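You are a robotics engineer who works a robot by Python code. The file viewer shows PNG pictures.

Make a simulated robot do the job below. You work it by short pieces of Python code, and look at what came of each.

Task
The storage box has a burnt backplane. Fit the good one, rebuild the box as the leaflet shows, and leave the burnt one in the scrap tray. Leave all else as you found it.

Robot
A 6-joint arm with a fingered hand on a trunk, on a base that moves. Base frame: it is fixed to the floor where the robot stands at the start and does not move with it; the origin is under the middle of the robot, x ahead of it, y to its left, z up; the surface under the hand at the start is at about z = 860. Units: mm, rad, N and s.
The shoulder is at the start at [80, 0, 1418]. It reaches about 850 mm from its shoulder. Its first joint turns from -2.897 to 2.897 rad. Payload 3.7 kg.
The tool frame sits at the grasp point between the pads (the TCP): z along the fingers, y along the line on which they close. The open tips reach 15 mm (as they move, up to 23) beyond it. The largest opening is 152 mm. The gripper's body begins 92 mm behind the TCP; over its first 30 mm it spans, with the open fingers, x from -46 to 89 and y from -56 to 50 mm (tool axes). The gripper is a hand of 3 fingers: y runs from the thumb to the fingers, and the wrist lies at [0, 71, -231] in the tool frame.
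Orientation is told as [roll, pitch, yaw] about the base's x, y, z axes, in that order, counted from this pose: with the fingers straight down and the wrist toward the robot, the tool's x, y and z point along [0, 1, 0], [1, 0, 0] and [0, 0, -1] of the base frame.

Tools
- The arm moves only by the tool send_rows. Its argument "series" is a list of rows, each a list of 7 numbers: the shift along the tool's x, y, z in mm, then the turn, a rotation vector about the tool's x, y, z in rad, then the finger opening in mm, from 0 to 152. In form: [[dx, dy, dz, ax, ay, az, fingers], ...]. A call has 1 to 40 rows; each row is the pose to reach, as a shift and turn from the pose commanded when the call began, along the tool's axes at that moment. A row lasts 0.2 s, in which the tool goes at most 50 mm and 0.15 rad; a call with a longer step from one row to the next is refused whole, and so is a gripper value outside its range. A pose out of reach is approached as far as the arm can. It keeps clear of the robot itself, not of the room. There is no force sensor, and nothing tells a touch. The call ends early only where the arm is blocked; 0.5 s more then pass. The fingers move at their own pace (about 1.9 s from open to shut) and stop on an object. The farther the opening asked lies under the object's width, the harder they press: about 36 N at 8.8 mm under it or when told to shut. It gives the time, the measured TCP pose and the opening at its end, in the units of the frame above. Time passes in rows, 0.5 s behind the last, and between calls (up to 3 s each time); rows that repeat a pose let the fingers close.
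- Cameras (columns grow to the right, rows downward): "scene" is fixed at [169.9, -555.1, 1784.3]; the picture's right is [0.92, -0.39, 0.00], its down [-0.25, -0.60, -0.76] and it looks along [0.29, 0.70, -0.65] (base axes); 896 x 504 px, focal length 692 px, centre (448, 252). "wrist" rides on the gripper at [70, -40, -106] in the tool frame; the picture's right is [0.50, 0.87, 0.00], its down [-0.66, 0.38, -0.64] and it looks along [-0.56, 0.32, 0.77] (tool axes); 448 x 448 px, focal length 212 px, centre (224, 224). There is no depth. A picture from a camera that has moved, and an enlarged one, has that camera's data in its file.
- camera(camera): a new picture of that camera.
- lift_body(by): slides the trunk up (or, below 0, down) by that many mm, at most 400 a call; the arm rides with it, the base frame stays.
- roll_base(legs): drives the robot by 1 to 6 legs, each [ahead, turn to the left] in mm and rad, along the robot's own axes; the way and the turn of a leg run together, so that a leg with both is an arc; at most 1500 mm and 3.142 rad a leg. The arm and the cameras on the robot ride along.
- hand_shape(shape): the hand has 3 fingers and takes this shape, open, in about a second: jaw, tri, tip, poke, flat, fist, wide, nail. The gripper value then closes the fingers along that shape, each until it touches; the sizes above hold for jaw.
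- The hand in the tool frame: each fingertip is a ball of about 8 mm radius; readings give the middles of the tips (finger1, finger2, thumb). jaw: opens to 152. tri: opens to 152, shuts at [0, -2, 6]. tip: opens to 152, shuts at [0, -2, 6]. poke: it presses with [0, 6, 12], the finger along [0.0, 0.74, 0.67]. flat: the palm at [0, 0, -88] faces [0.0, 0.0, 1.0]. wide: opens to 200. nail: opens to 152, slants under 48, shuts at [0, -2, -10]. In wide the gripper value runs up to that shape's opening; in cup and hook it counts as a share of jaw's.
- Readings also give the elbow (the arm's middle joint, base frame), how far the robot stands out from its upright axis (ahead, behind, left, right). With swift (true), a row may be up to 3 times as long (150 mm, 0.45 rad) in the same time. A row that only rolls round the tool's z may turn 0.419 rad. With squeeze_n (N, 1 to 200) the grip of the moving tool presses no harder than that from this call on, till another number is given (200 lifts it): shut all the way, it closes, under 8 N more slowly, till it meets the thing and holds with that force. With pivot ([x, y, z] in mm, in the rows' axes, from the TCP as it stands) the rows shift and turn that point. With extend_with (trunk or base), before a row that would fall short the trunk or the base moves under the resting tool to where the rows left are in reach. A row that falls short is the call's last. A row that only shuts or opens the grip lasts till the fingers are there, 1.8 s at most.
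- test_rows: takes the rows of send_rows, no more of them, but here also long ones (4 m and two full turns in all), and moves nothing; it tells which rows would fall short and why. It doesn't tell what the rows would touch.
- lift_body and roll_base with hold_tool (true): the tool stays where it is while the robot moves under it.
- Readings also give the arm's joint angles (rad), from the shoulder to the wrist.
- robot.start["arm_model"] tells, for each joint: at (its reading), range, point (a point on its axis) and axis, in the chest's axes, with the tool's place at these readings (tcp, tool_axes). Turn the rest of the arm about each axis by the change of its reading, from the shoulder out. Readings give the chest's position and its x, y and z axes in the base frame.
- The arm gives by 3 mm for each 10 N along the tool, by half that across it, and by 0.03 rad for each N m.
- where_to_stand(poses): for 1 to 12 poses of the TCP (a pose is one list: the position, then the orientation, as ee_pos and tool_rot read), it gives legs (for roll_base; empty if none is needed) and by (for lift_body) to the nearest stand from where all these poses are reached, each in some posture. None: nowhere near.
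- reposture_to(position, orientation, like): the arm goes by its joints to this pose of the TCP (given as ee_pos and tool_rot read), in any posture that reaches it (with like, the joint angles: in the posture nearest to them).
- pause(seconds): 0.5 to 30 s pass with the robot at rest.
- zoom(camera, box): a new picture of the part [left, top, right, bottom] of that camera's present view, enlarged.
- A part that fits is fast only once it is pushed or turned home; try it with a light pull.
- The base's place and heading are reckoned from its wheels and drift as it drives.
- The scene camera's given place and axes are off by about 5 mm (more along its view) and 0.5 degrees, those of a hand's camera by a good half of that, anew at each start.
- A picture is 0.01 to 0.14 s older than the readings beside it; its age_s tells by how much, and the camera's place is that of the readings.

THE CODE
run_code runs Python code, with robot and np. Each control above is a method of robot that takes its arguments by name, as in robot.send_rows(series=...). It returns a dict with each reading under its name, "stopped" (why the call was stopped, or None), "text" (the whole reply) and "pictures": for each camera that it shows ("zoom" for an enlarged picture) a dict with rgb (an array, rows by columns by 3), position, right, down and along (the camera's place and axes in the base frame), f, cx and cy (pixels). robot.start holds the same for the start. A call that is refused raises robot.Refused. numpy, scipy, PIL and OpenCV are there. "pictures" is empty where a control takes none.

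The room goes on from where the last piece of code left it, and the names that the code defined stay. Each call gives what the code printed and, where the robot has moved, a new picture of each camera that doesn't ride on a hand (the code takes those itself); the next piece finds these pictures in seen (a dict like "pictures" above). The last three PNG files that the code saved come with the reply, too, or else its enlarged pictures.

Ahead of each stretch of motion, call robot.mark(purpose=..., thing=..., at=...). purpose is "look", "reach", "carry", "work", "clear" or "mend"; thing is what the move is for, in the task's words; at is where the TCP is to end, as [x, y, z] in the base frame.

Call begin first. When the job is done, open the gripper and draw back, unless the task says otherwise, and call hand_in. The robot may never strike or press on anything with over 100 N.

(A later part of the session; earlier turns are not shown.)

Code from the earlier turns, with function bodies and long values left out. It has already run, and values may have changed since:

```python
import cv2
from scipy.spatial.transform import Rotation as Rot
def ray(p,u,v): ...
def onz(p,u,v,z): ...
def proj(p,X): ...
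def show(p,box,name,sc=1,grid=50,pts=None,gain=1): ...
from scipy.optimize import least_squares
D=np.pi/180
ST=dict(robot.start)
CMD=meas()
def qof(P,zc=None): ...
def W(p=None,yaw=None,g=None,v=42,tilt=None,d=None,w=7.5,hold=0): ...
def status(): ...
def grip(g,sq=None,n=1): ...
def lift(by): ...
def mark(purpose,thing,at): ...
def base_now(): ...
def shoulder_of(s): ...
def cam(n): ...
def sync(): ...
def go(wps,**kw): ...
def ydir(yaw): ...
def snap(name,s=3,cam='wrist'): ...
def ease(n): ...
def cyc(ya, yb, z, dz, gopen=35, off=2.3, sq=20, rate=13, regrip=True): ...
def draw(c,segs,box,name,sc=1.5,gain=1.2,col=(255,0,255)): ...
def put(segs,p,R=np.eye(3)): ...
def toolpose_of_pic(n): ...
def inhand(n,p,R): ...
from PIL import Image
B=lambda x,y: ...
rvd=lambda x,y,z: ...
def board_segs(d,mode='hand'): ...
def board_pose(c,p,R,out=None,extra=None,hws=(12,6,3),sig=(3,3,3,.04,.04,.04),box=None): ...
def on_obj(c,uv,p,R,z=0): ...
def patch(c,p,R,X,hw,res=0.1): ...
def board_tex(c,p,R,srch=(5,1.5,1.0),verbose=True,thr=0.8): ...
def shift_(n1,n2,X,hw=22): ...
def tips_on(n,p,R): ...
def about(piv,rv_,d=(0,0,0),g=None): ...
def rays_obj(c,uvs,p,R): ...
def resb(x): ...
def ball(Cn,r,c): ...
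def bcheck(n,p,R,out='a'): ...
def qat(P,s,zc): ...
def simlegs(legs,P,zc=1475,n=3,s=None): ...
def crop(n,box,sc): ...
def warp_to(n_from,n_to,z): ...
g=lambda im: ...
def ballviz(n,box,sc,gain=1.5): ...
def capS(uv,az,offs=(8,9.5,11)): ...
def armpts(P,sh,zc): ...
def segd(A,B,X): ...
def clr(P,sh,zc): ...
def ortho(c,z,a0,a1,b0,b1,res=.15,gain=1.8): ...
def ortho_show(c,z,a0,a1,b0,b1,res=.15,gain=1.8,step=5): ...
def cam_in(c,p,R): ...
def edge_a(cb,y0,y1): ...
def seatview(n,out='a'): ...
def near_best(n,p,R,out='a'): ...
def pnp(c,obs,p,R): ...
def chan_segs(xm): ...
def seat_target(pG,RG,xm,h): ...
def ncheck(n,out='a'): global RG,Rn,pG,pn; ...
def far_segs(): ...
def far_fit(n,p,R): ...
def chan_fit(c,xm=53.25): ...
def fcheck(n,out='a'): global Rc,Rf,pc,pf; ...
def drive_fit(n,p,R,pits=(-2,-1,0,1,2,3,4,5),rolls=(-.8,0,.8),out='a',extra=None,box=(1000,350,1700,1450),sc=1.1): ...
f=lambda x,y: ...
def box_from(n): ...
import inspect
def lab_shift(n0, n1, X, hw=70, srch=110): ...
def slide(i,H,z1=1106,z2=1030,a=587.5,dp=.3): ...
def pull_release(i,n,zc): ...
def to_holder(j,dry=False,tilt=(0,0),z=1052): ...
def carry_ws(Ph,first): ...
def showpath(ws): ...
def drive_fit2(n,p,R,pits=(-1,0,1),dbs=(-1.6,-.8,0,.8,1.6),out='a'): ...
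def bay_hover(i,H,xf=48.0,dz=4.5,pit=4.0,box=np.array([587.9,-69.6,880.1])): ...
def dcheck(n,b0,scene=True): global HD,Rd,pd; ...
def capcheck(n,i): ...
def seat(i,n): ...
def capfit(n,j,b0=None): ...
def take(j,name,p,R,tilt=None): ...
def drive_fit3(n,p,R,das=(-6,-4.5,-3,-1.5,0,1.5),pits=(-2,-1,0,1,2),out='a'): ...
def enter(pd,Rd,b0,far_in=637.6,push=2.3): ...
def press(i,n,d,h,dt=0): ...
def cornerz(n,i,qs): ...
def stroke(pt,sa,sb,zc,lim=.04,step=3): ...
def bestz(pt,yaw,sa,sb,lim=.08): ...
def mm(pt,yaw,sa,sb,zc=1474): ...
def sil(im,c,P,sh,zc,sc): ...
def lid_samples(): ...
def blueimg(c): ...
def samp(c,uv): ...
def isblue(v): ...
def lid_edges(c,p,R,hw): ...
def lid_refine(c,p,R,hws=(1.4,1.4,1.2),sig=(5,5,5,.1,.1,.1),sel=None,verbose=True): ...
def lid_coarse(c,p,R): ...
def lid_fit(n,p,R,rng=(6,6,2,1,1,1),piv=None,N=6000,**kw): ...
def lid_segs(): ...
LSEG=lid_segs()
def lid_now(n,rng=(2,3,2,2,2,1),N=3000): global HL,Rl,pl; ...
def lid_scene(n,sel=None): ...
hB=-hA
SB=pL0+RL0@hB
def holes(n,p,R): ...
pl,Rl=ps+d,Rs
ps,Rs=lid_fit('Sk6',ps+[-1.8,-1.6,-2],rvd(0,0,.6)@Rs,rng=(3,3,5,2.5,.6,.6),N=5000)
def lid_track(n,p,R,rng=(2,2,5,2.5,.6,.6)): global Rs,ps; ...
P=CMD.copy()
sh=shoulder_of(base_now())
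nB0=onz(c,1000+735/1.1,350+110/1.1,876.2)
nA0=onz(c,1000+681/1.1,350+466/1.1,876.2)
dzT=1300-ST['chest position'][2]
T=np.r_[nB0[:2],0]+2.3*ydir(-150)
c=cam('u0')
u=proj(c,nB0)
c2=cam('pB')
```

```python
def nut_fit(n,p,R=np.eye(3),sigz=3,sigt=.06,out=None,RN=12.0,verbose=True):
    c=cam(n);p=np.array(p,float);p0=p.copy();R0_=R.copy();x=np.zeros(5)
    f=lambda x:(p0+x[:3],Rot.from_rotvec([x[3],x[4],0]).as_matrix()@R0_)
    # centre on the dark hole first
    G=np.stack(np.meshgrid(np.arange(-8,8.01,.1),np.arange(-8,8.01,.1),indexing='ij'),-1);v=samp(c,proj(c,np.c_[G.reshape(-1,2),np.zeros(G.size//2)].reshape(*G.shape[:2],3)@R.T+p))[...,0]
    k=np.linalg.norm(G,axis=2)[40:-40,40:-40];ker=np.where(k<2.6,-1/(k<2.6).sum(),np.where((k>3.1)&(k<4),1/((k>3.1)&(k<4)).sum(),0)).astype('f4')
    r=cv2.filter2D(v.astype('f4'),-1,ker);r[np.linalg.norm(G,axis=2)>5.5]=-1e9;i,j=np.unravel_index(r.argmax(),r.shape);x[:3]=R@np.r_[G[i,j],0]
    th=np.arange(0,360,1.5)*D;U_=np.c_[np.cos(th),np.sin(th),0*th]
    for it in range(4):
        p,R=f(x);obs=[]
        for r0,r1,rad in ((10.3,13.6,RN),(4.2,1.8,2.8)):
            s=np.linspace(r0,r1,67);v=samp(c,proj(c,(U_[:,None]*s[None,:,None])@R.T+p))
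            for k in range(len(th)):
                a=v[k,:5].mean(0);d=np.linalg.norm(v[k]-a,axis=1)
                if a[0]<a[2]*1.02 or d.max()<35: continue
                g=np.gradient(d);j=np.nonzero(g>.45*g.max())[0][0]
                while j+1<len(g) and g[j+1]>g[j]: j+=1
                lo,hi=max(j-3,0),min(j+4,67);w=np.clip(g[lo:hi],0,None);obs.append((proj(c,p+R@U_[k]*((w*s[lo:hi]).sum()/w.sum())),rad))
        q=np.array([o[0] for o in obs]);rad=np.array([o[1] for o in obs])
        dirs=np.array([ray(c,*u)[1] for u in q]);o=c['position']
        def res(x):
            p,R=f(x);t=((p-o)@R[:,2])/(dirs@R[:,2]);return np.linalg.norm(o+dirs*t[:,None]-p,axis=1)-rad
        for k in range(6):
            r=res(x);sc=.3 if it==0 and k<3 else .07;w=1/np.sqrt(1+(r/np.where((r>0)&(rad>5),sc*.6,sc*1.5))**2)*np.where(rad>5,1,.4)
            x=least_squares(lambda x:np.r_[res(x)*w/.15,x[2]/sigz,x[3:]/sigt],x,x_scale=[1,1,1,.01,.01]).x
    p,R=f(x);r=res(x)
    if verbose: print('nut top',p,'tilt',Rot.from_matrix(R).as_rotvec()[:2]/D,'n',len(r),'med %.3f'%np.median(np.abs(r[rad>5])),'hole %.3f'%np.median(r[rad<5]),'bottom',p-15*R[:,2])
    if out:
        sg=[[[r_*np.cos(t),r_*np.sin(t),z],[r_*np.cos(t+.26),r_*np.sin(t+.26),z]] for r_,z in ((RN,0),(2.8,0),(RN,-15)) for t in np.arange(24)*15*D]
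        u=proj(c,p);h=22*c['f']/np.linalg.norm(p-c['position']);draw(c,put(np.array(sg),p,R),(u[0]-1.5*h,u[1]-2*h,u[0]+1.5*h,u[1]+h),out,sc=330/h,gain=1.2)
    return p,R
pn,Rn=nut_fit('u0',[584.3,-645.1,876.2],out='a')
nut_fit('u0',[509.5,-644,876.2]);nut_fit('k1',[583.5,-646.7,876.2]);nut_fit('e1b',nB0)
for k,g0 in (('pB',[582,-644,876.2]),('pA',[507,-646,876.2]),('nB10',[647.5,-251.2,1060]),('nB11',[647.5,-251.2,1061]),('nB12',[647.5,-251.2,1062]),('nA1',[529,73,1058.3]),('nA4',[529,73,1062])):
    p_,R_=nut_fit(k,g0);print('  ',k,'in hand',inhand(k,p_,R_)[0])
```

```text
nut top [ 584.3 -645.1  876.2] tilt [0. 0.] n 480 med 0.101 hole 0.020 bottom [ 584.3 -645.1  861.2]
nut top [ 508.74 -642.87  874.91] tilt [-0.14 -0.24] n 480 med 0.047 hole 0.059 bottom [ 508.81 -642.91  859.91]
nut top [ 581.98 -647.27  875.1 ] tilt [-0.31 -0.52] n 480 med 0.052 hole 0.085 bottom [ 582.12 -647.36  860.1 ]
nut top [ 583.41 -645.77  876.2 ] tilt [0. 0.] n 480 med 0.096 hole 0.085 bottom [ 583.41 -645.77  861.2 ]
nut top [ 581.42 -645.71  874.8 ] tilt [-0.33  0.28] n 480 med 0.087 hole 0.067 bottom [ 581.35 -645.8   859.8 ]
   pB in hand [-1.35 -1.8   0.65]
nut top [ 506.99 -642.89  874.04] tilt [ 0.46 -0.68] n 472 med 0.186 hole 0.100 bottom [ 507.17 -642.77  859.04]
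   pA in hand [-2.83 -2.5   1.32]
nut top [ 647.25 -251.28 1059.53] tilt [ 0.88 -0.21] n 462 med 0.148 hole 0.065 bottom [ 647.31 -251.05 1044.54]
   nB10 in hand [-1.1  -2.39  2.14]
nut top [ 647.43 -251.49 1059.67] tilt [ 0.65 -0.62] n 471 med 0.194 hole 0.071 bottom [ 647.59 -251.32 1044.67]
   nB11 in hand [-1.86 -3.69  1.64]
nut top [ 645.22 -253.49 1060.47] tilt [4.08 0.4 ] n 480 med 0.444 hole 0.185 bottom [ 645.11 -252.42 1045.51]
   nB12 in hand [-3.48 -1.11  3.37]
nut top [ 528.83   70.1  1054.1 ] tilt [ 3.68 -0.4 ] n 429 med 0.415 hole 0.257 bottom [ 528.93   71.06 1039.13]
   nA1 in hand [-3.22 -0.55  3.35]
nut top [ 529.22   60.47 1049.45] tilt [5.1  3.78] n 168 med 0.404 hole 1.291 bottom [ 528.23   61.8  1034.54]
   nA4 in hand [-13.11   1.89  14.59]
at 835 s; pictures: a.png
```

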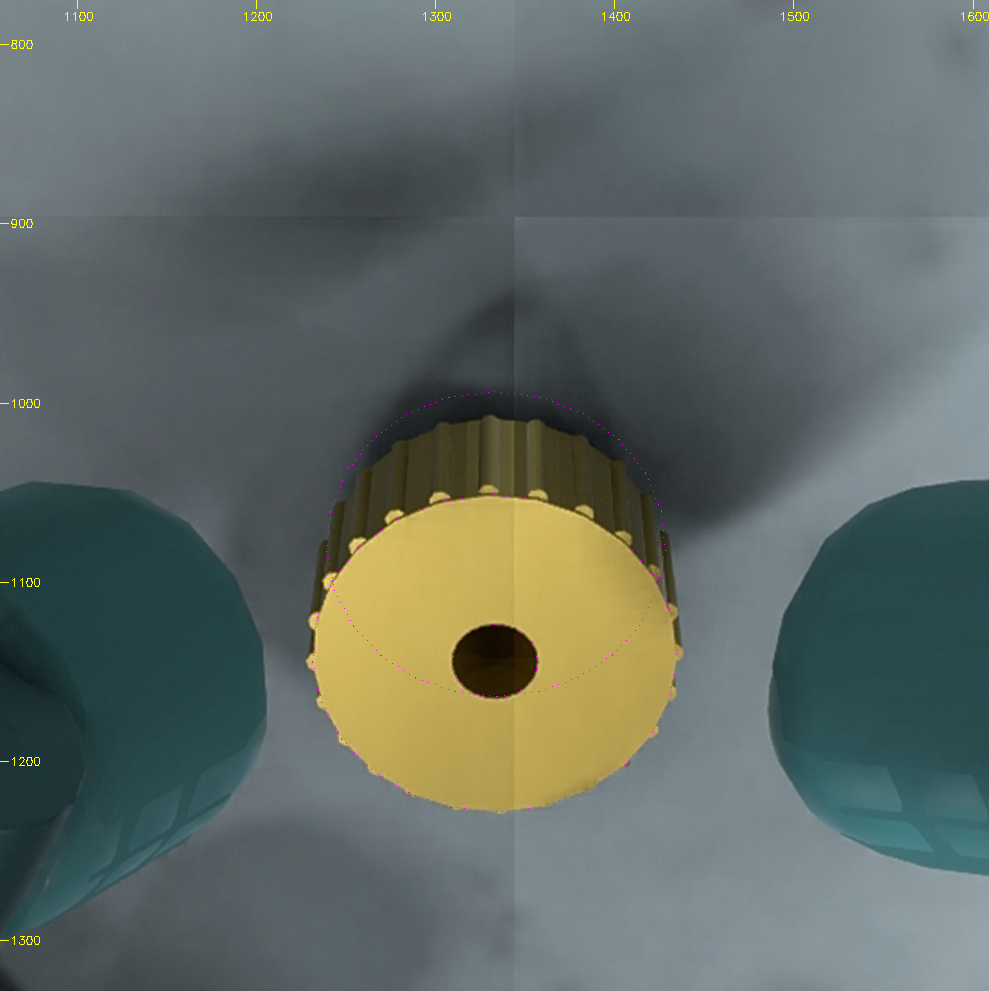

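```python
src=inspect.getsource(nut_fit).replace("x,x_scale=[1,1,1,.01,.01]).x","x,method='lm').x").replace("RN=12.0","RN=11.9").replace("(4.2,1.8,2.8)","(4.2,1.8,2.84)").replace("(RN,-15)","(RN,-11)").replace("x[:3]=R@np.r_[G[i,j],0]","x[:3]=R@np.r_[G[i,j],0]+.01;x[3:]=1e-3")
exec(src,globals())
pn,Rn=nut_fit('u0',[584.3,-645.1,876.2],out='a')
nut_fit('u0',[509.5,-644,876.2]);nut_fit('k1',[583.5,-646.7,876.2]);nut_fit('e1b',nB0)
x,_=toolpose_of_pic('u0');assert np.linalg.norm(pn-[584,-645,876])<2
tgt=pn+1.8*ydir(-150)+[0,0,-.6];g_=CMD[:3]+tgt-x;print(g_)
go([W(g_+[0,0,16],v=8),W(g_+[0,0,4],v=8),W(g_,v=4)],smooth=1)
grip(0,20,n=3)
snap('u1',6);pn,Rn=nut_fit('u1',pn,out='b');print(inhand('u1',pn,Rn)[0])
```

```text
nut top [ 584.3  -645.09  876.22] tilt [ 0.05 -0.08] n 480 med 0.021 hole -0.021 bottom [ 584.32 -645.07  861.22]
nut top [ 509.84 -643.2   875.92] tilt [-0.19 -0.19] n 480 med 0.048 hole 0.011 bottom [ 509.88 -643.25  860.92]
nut top [ 583.52 -646.68  876.08] tilt [-0.32 -0.46] n 480 med 0.046 hole 0.021 bottom [ 583.64 -646.76  861.09]
nut top [ 583.45 -645.75  876.42] tilt [0.42 0.77] n 480 med 0.101 hole 0.036 bottom [ 583.25 -645.64  861.42]
[ 581.49 -646.49  874.73]
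rows 5 min margin 0.08 at row 4 [ 581.49 -646.49  874.73 -149.99] q [0.24, 0.99, 0.0, 0.57, 0.69, -1.43, 1.71] max dq 0.05
t 836.3 stop None meas [ 581.88 -646.21  875.15 -150.12   -0.05    0.12   36.9 ] err [ 0.39  0.28  0.43 -0.12 -0.05  0.12] trunk 1303.6 q [0.237, 0.986, 0.0, 0.572, 0.686, -1.431, 1.721] tips [[21.7, 13.0, 6.5], [-21.9, 12.5, 5.8], [0.2, -26.0, 6.6]]
t 837.4 stop None meas [ 582.03 -646.78  874.58 -150.12   -0.07    0.1    21.7 ] err [ 0.54 -0.29 -0.15 -0.13 -0.07  0.11] trunk 1303.6 q [0.237, 0.986, 0.0, 0.572, 0.686, -1.431, 1.721] tips [[15.3, 8.7, 5.8], [-16.3, 9.2, 5.9], [-0.3, -19.1, 5.9]]
nut top [ 582.25 -646.48  875.42] tilt [ 0.54 -0.01] n 480 med 0.021 hole -0.017 bottom [ 582.26 -646.34  860.42]
[-0.39 -0.42 -0.7 ]
at 837 s; pictures: scene, a.png, b.png
```

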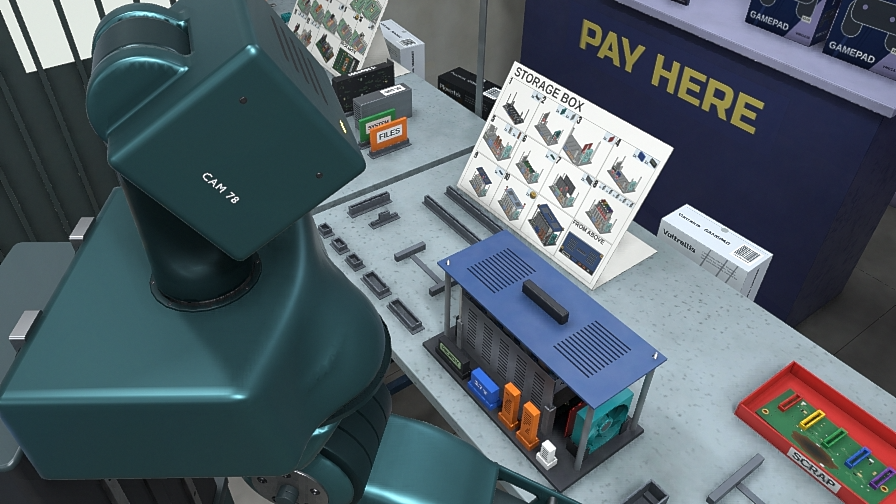

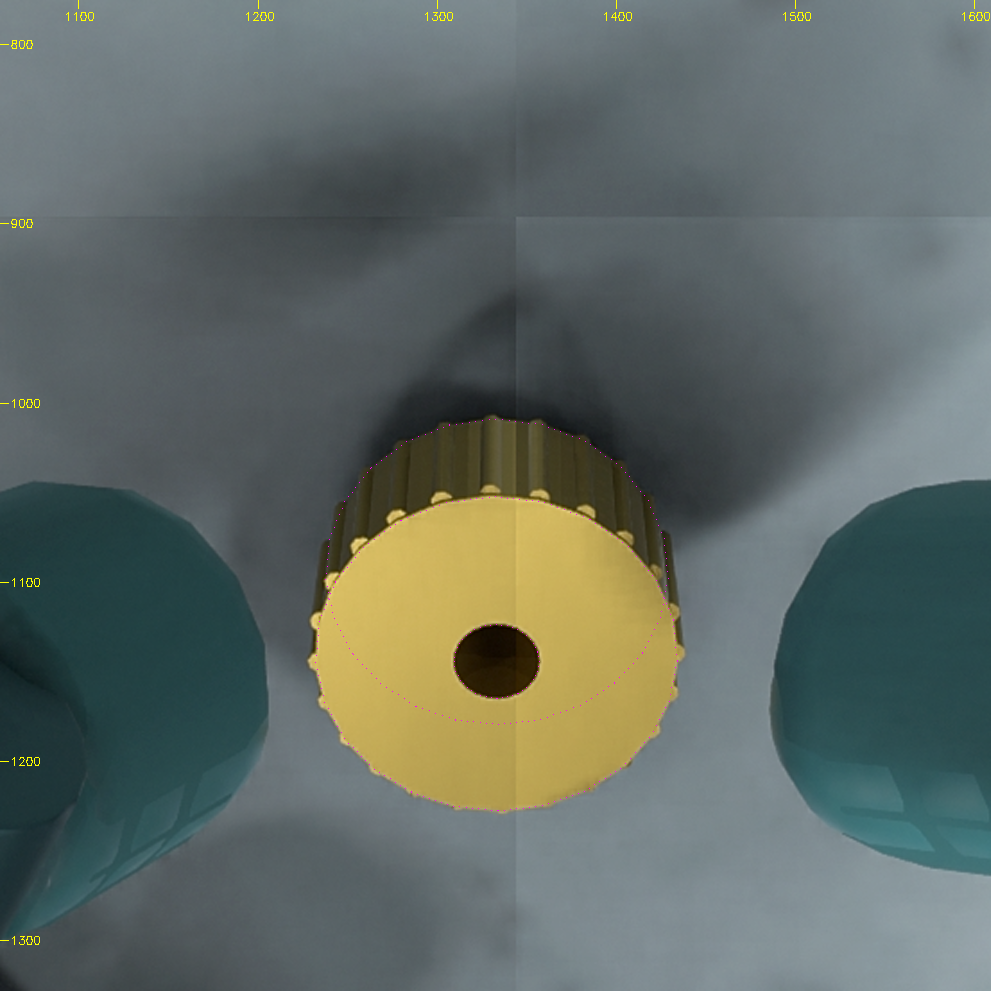

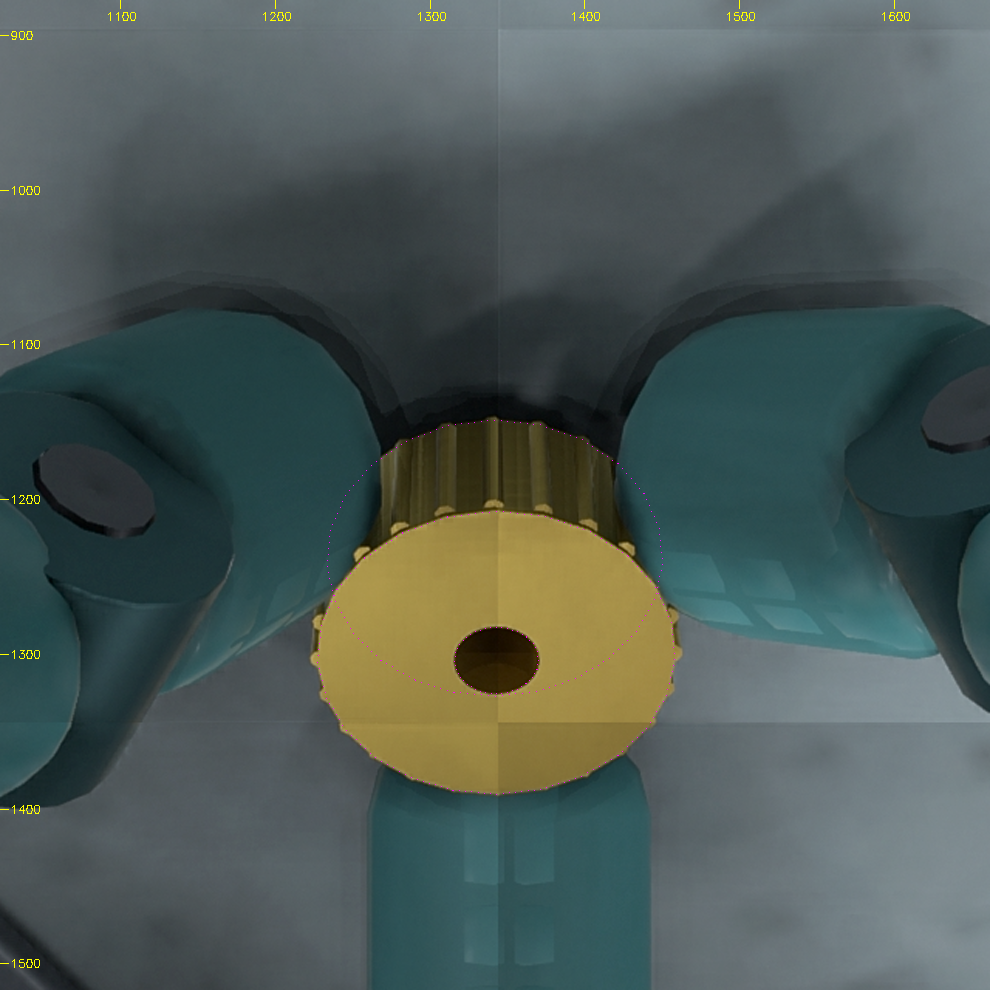

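```python
mark('carry','thumb nut',[647.4,-251.3,1061])
go([W(g_+[0,0,6],v=4),W(g_+[0,0,32],v=12)],smooth=1)
lift(1475-ST['chest position'][2]);sync();print(CMD)
ws=[W([600,-520,1090],yaw=-135),W([640,-300,1097],yaw=-97),W([647.4,-251.6,1094],yaw=-91,v=25),W([647.4,-251.4,1087],yaw=-90,v=8)]
go(ws)
HN=inhand('u1',pn,Rn)
def nut_now(n,out='a'):
    global pn,Rn,HN,pl,Rl
    snap(n,6);x,Rt_=toolpose_of_pic(n);pn,Rn=nut_fit(n,x+Rt_@HN[0],np.eye(3),out=out);HN=inhand(n,pn,Rn);print('in hand',HN[0],'tcp',x)
    pl,Rl=lid_fit(n,ps,Rs,rng=(3,3,2,.4,.4,.5),N=1500)
nut_now('u2')
c=cam('u2');draw(c,put(LSEG,pl,Rl),(0,0,2688,2000),'b',sc=.5,gain=1.2)
m=snap('Su2',6,'scene');u=proj(cam('Su2'),[647.4,-251.3,1060]);show(m,(u[0]-250,u[1]-250,u[0]+250,u[1]+200),'c',sc=2.2,grid=100,gain=1.2)
```

```text
rows 5 min margin 0.09 at row 0 [ 581.49 -646.49  876.56 -149.99] q [0.24, 0.98, 0.0, 0.58, 0.69, -1.44, 1.72] max dq 0.05
t 838.7 stop None meas [ 582.98 -646.22  907.26 -150.13   -0.14    0.01   22.5 ] err [ 1.49  0.27  0.53 -0.14 -0.13  0.02] trunk 1303.6 q [0.236, 0.969, 0.0, 0.731, 0.679, -1.538, 1.81] tips [[14.2, 8.7, 4.8], [-15.1, 8.7, 4.9], [0.0, -17.4, 5.1]]
t 841.3 stop None meas [ 582.55 -646.65 1077.07 -150.1    -0.05    0.08   22.5 ] err [ 1.05 -0.17 -1.06 -0.11 -0.04  0.09] trunk 1473.2 q [0.236, 0.967, 0.0, 0.737, 0.679, -1.543, 1.813] tips [[14.2, 8.7, 4.8], [-15.1, 8.7, 4.9], [0.0, -17.4, 5.1]]
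[ 581.52 -646.58 1077.77 -149.99   -0.01    0.      0.  ]
rows 13 min margin 0.02 at row 9 [ 642.5  -283.57 1095.95  -94.98] q [-0.42, 0.72, 0.0, 1.33, 0.77, -1.99, 1.82] max dq 0.17
t 844.4 stop None meas [ 647.63 -250.81 1087.31  -89.88    0.02   -0.06   22.5 ] err [ 0.23  0.59  0.31  0.12  0.03 -0.07] trunk 1473.2 q [-0.485, 0.726, 0.0, 1.274, 0.766, -1.972, 1.768] tips [[14.2, 8.7, 4.8], [-15.1, 8.7, 4.9], [0.0, -17.4, 5.1]]
nut top [ 647.07 -250.66 1089.29] tilt [-0.17  0.01] n 480 med 0.036 hole -0.020 bottom [ 647.06 -250.7  1074.29]
in hand [-0.21 -0.34 -1.65] tcp [ 647.27 -251.   1087.64]
lid [ 586.84  -88.82 1044.19] rot [ 0.04 -0.15  0.12] n [60, 42, 48] med [0.3, 0.14, 0.4] A [ 526.66   72.96 1044.15] B [ 647.03 -250.6  1044.23]
at 844 s; pictures: scene, a.png, b.png, c.png
```

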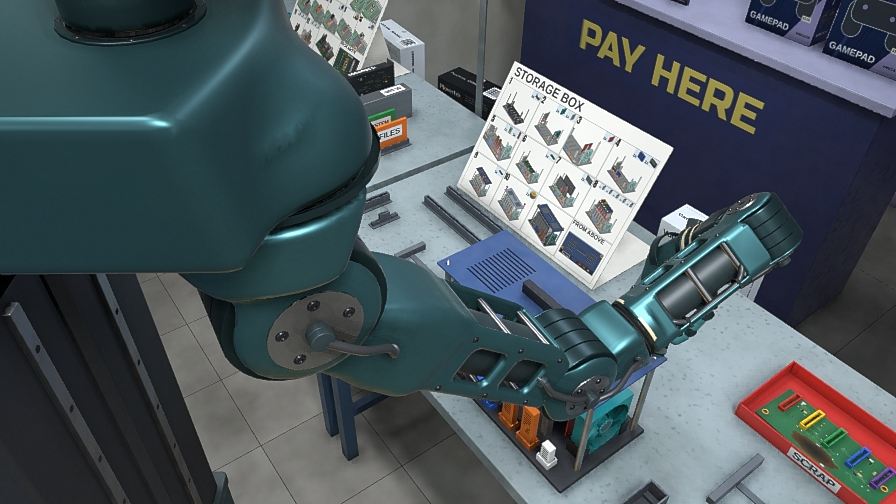

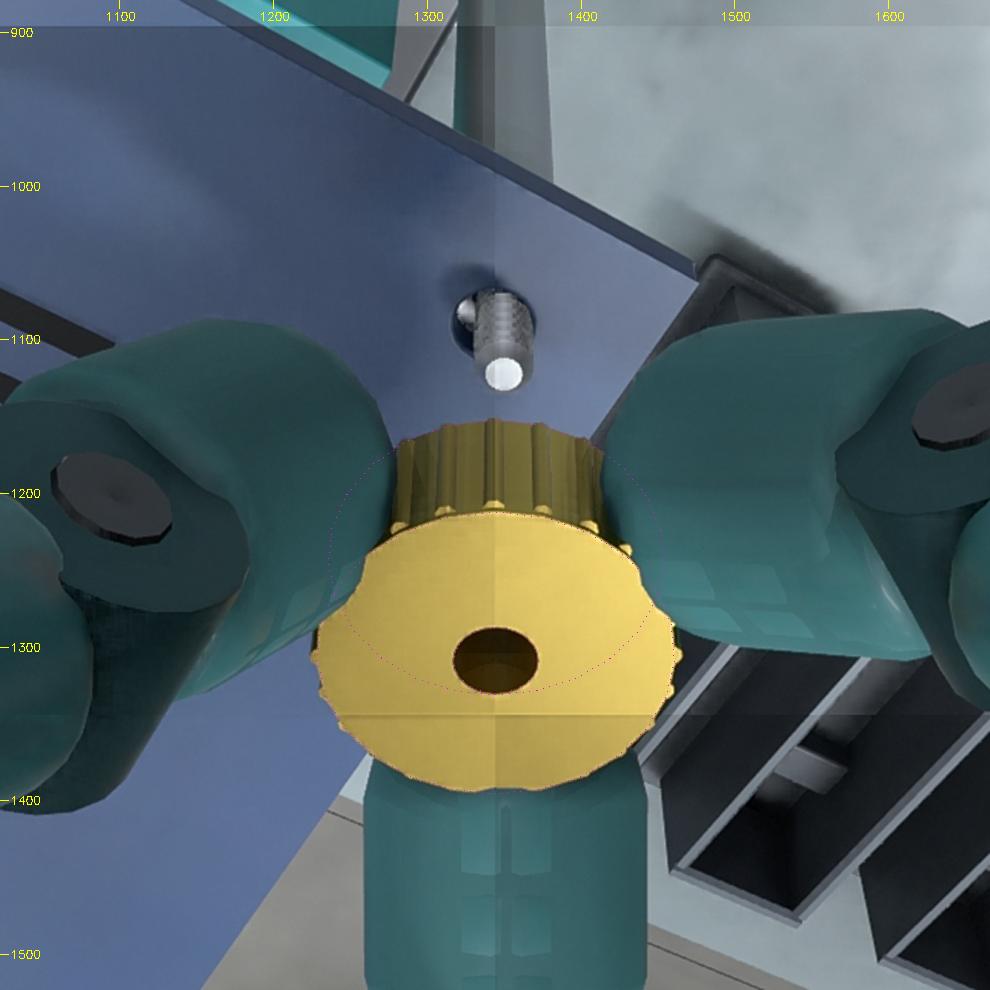

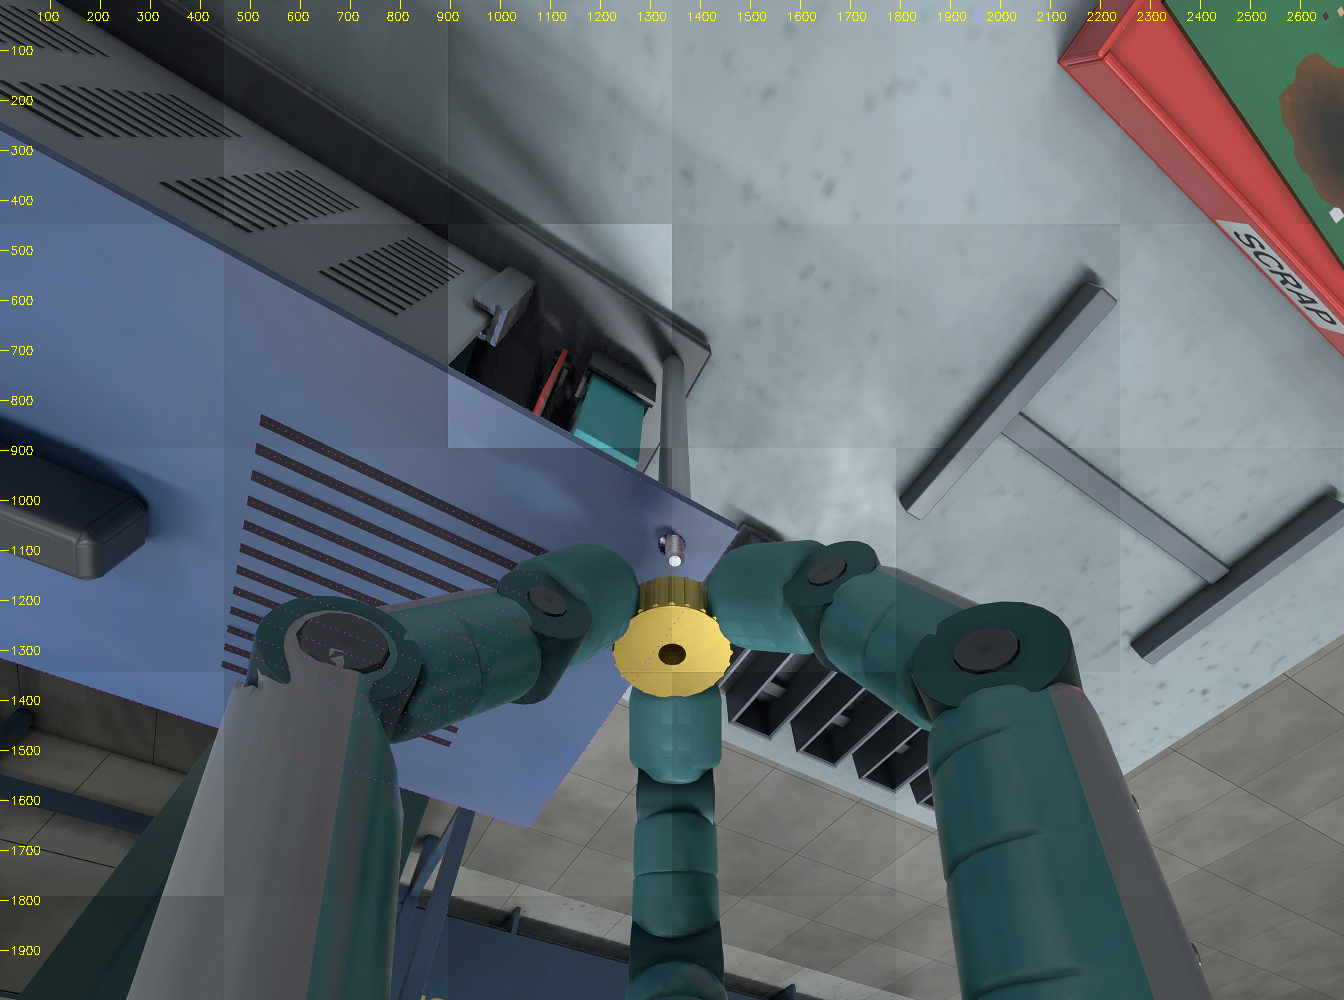

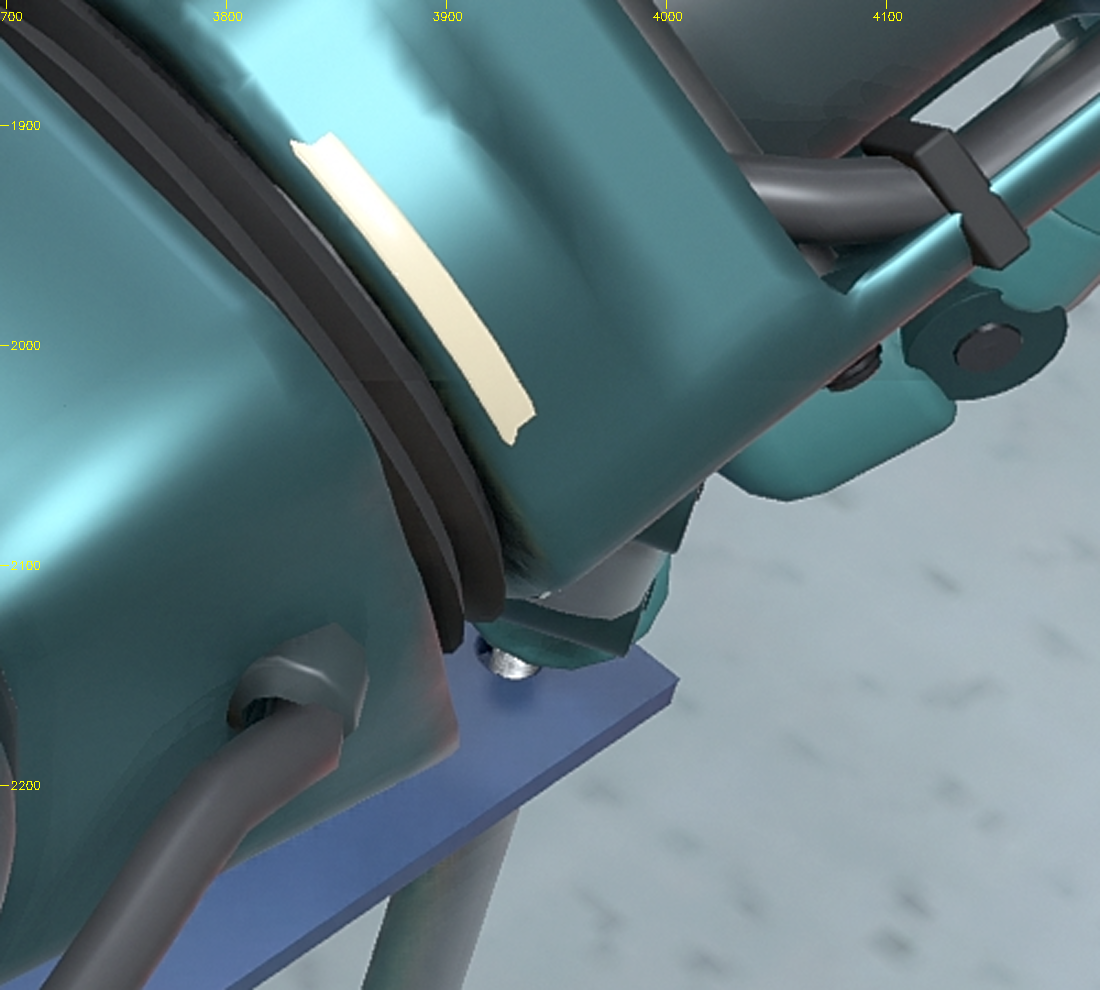

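```python
def blob(c,u,r):
    u=np.round(u).astype(int);im=c['rgb'][u[1]-r:u[1]+r+1,u[0]-r:u[0]+r+1].astype(float);a=im[r-1:r+2,r-1:r+2].mean((0,1));d=np.linalg.norm(im-a,axis=2)
    m=(d<38).astype(np.uint8);m=cv2.morphologyEx(m,cv2.MORPH_OPEN,np.ones((5,5),np.uint8));n,lab=cv2.connectedComponents(m);k=lab==lab[r,r];yy,xx=np.nonzero(k);return np.array([xx.mean()+u[0]-r+.5,yy.mean()+u[1]-r+.5]),k.sum()
def ray_in(c,u,p,R): o,d=ray(c,*u);return R.T@(o-p),R.T@d/np.linalg.norm(d)
def meet(rs):
    A=sum(np.eye(3)-np.outer(d,d) for o,d in rs);X=np.linalg.solve(A,sum((np.eye(3)-np.outer(d,d))@o for o,d in rs));return X,[float(np.linalg.norm(np.cross(X-o,d))) for o,d in rs]
cw=cam('u2');cs_=cam('Sk12')
uw,a1=blob(cw,[1349.5,1122.5],18)
u0=proj(cs_,ps+Rs@hB);us=np.array([int(u0[0]-70),int(u0[1]-55)])+np.array([407,171])/5;us2,a2=blob(cs_,us,9);print(uw,a1,us,us2,a2)
TB,e=meet([ray_in(cw,uw,pl,Rl),ray_in(cs_,us,ps,Rs)]);print(TB,e,'nominal',Rs.T@(SB-ps))
print('nut bottom - tip',(pn-15*Rn[:,2])-(pl+Rl@TB))
```

```text
[1350.87 1122.22] 262 [3939.4 2118.2] [3939.55 2118.4 ] 88
[  60.44 -162.62    7.61] [0.017276220629079284, 0.01727622062915443] nominal [  60.29 -162.83   -0.03]
nut bottom - tip [-0.53  0.62 22.44]
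at 844 s; pictures: none, as the robot has not moved
```

```python
def nut_off(T):
    d=(pn-15*Rn[:,2])-(pl+Rl@T);print('nut bottom - tip',d,'nut top over lid %.2f'%((pn-pl)@Rl[:,2]));return d
d=nut_off(TB)
go([W(CMD[:3]+[-d[0],-d[1],-12],yaw=-85,v=6),W(CMD[:3]+[-d[0],-d[1],-d[2]+1.6],yaw=-84,v=3.5)],smooth=.8)
nut_now('u3');d=nut_off(TB)
```

```text
nut bottom - tip [-0.53  0.62 22.44] nut top over lid 45.06
rows 6 min margin 0.03 at row 2 [ 647.93 -252.01 1074.1   -84.91] q [-0.49, 0.74, 0.0, 1.2, 0.75, -1.98, 1.66] max dq 0.05
t 846.1 stop None meas [ 648.76 -252.33 1065.57  -84.32   -0.01    0.13   22.4 ] err [ 0.82 -0.32 -0.58 -0.32  0.01  0.13] trunk 1473.2 q [-0.485, 0.738, 0.0, 1.164, 0.747, -1.965, 1.627] tips [[14.2, 8.7, 4.8], [-15.1, 8.7, 4.9], [0.0, -17.4, 5.1]]
nut top [ 648.61 -252.09 1067.24] tilt [-0.15  0.17] n 480 med 0.038 hole -0.021 bottom [ 648.57 -252.13 1052.24]
in hand [-0.18 -0.36 -1.67] tcp [ 648.82 -252.43 1065.56]
lid [ 586.42  -89.03 1043.76] rot [ 0.11 -0.05  0.18] n [62, 45, 40] med [0.26, 0.12, 0.56] A [ 526.08   72.68 1044.03] B [ 646.77 -250.75 1043.5 ]
nut bottom - tip [ 1.21 -0.65  1.13] nut top over lid 23.74
at 846 s; pictures: scene, a.png
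```

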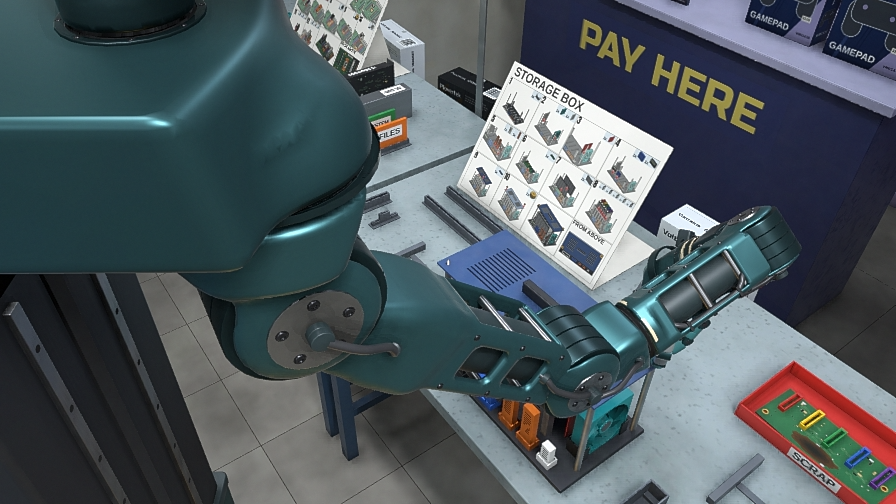

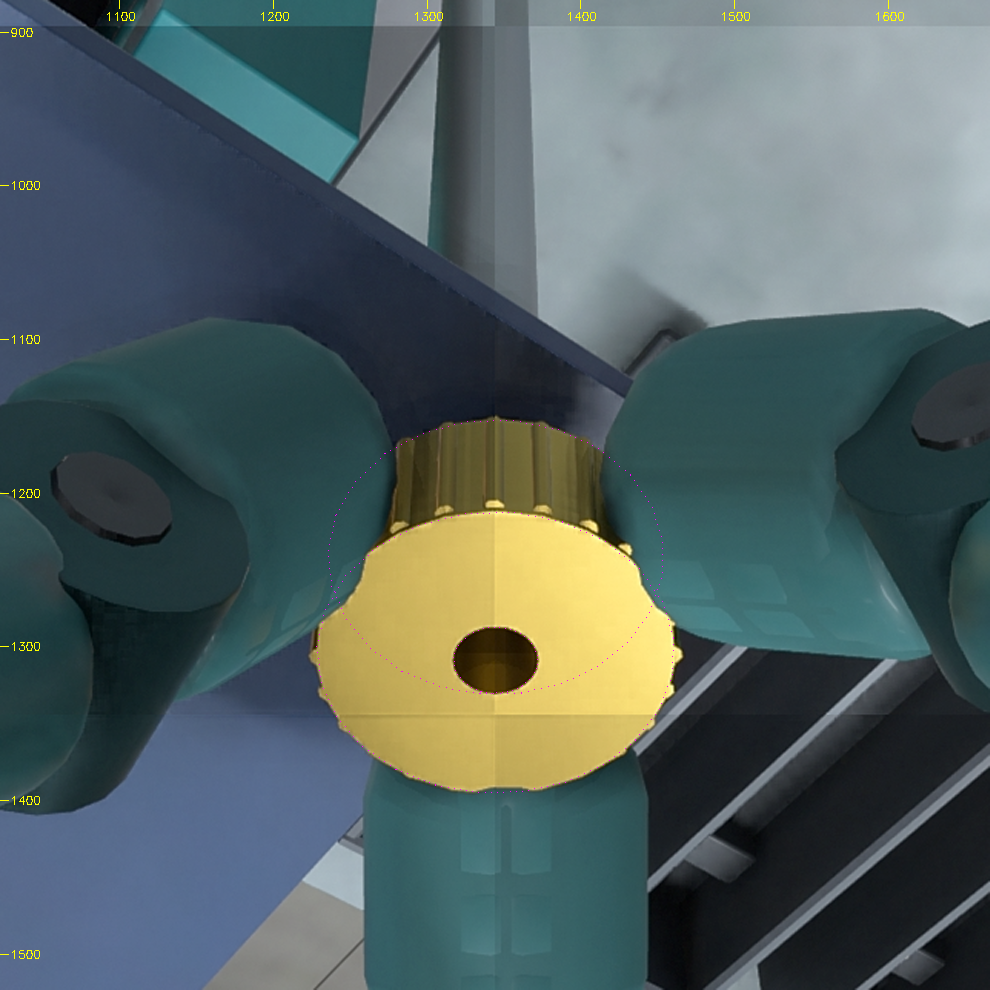

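```python
P=CMD[:3]+[-d[0]*.9,-d[1]*.9,0]
go([W(P,v=.9),W(P+[0,0,-5.5],v=1.4)],smooth=.6)
nut_now('u4');d=nut_off(TB)
```

```text
rows 6 min margin 0.04 at row 1 [ 646.84 -251.43 1065.75  -84.  ] q [-0.49, 0.73, 0.0, 1.18, 0.75, -1.97, 1.63] max dq 0.00
t 847.8 stop None meas [ 647.98 -250.96 1061.22  -83.79   -0.02    0.13   22.5 ] err [ 1.15  0.47  0.56  0.21 -0.01  0.13] trunk 1472.7 q [-0.485, 0.731, 0.0, 1.162, 0.744, -1.965, 1.613] tips [[14.2, 8.7, 4.8], [-15.1, 8.7, 4.9], [0.0, -17.4, 5.1]]
nut top [ 647.85 -250.83 1063.1 ] tilt [-0.12  0.04] n 480 med 0.032 hole -0.024 bottom [ 647.84 -250.86 1048.1 ]
in hand [-0.14 -0.4  -1.73] tcp [ 648.02 -251.21 1061.37]
lid [ 587.22  -88.21 1043.59] rot [ 0.1  -0.08  0.16] n [64, 47, 40] med [0.27, 0.16, 0.63] A [ 526.92   73.52 1043.8 ] B [ 647.51 -249.94 1043.39]
nut bottom - tip [-0.25 -0.19 -2.9 ] nut top over lid 19.72
at 848 s; pictures: scene, a.png
```

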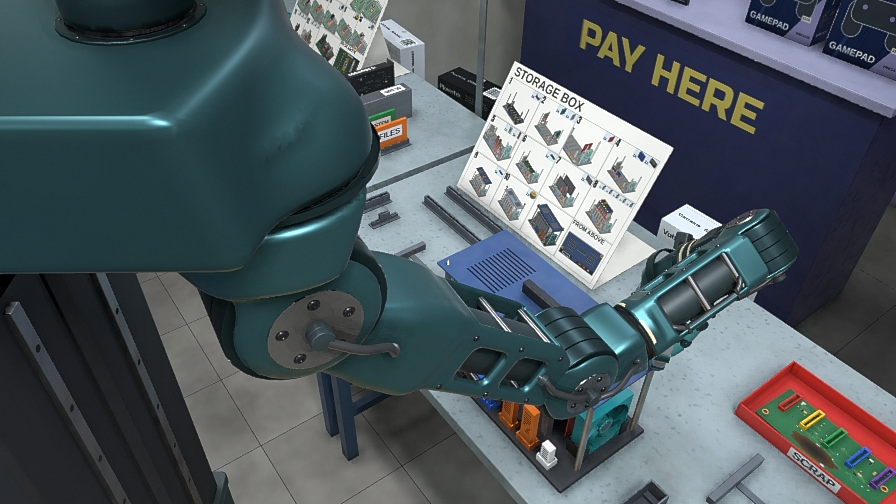

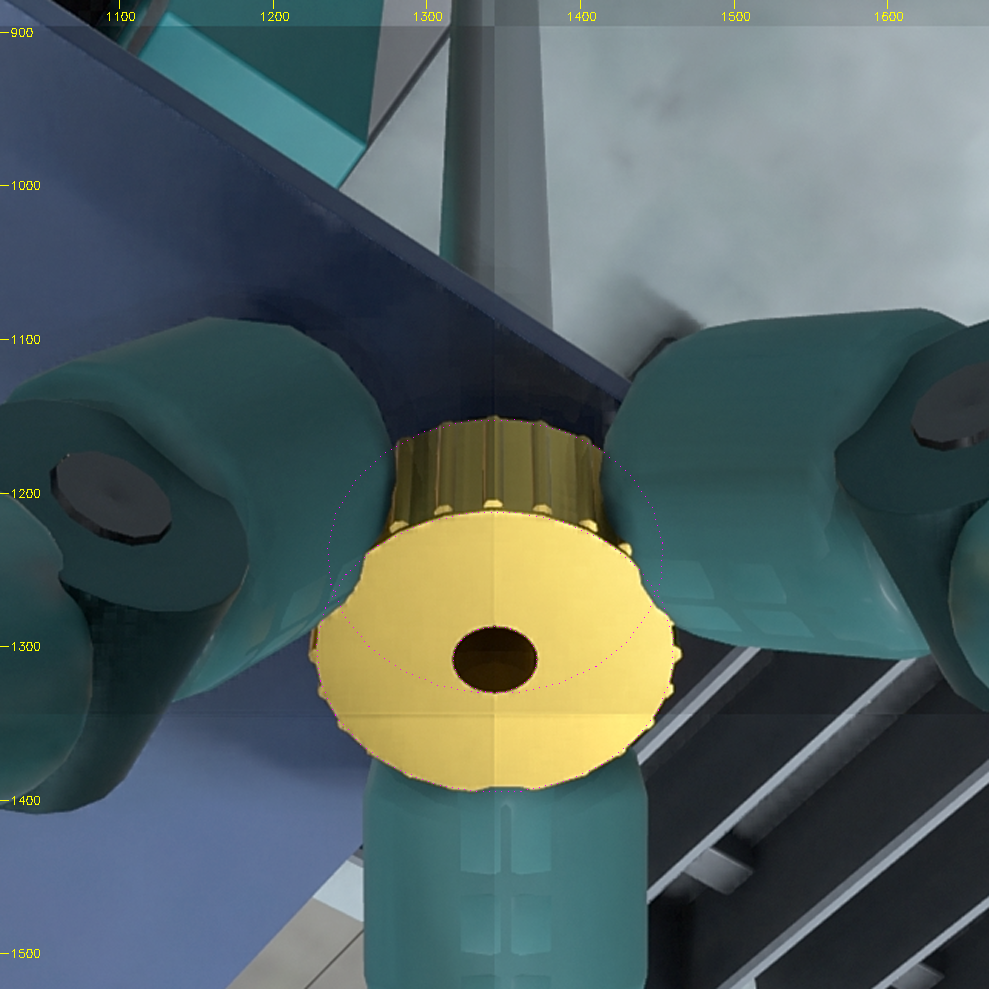

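```python
mark('work','thumb nut',[647.0,-251.4,1056.8])
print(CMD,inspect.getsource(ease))
cyc(None,-166,CMD[2],-2.2,off=.4,sq=20,rate=13,regrip=False);status()
nut_now('u5');d=nut_off(TB)
m=snap('Su5',6,'scene');u=proj(cam('Su5'),[647.4,-251.3,1060]);show(m,(u[0]-250,u[1]-250,u[0]+250,u[1]+200),'c',sc=2.2,grid=100,gain=1.2)
draw(cam('u5'),put(LSEG,pl,Rl),(0,0,2688,2000),'b',sc=.5,gain=1.2)
```

```text
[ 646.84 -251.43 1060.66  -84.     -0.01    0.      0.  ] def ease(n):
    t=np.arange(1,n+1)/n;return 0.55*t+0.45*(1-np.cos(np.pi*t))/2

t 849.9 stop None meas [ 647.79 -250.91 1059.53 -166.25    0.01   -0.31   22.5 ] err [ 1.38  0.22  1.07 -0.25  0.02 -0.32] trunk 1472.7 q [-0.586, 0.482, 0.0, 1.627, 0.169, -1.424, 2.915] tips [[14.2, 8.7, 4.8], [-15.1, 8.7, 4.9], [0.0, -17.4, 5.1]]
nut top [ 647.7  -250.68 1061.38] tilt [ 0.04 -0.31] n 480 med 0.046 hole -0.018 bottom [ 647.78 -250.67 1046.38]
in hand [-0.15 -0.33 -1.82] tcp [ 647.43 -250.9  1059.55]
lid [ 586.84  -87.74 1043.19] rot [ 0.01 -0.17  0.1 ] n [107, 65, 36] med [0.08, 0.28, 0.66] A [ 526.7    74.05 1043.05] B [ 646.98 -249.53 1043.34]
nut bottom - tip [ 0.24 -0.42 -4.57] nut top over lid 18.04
at 850 s; pictures: scene, a.png, c.png, b.png
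```

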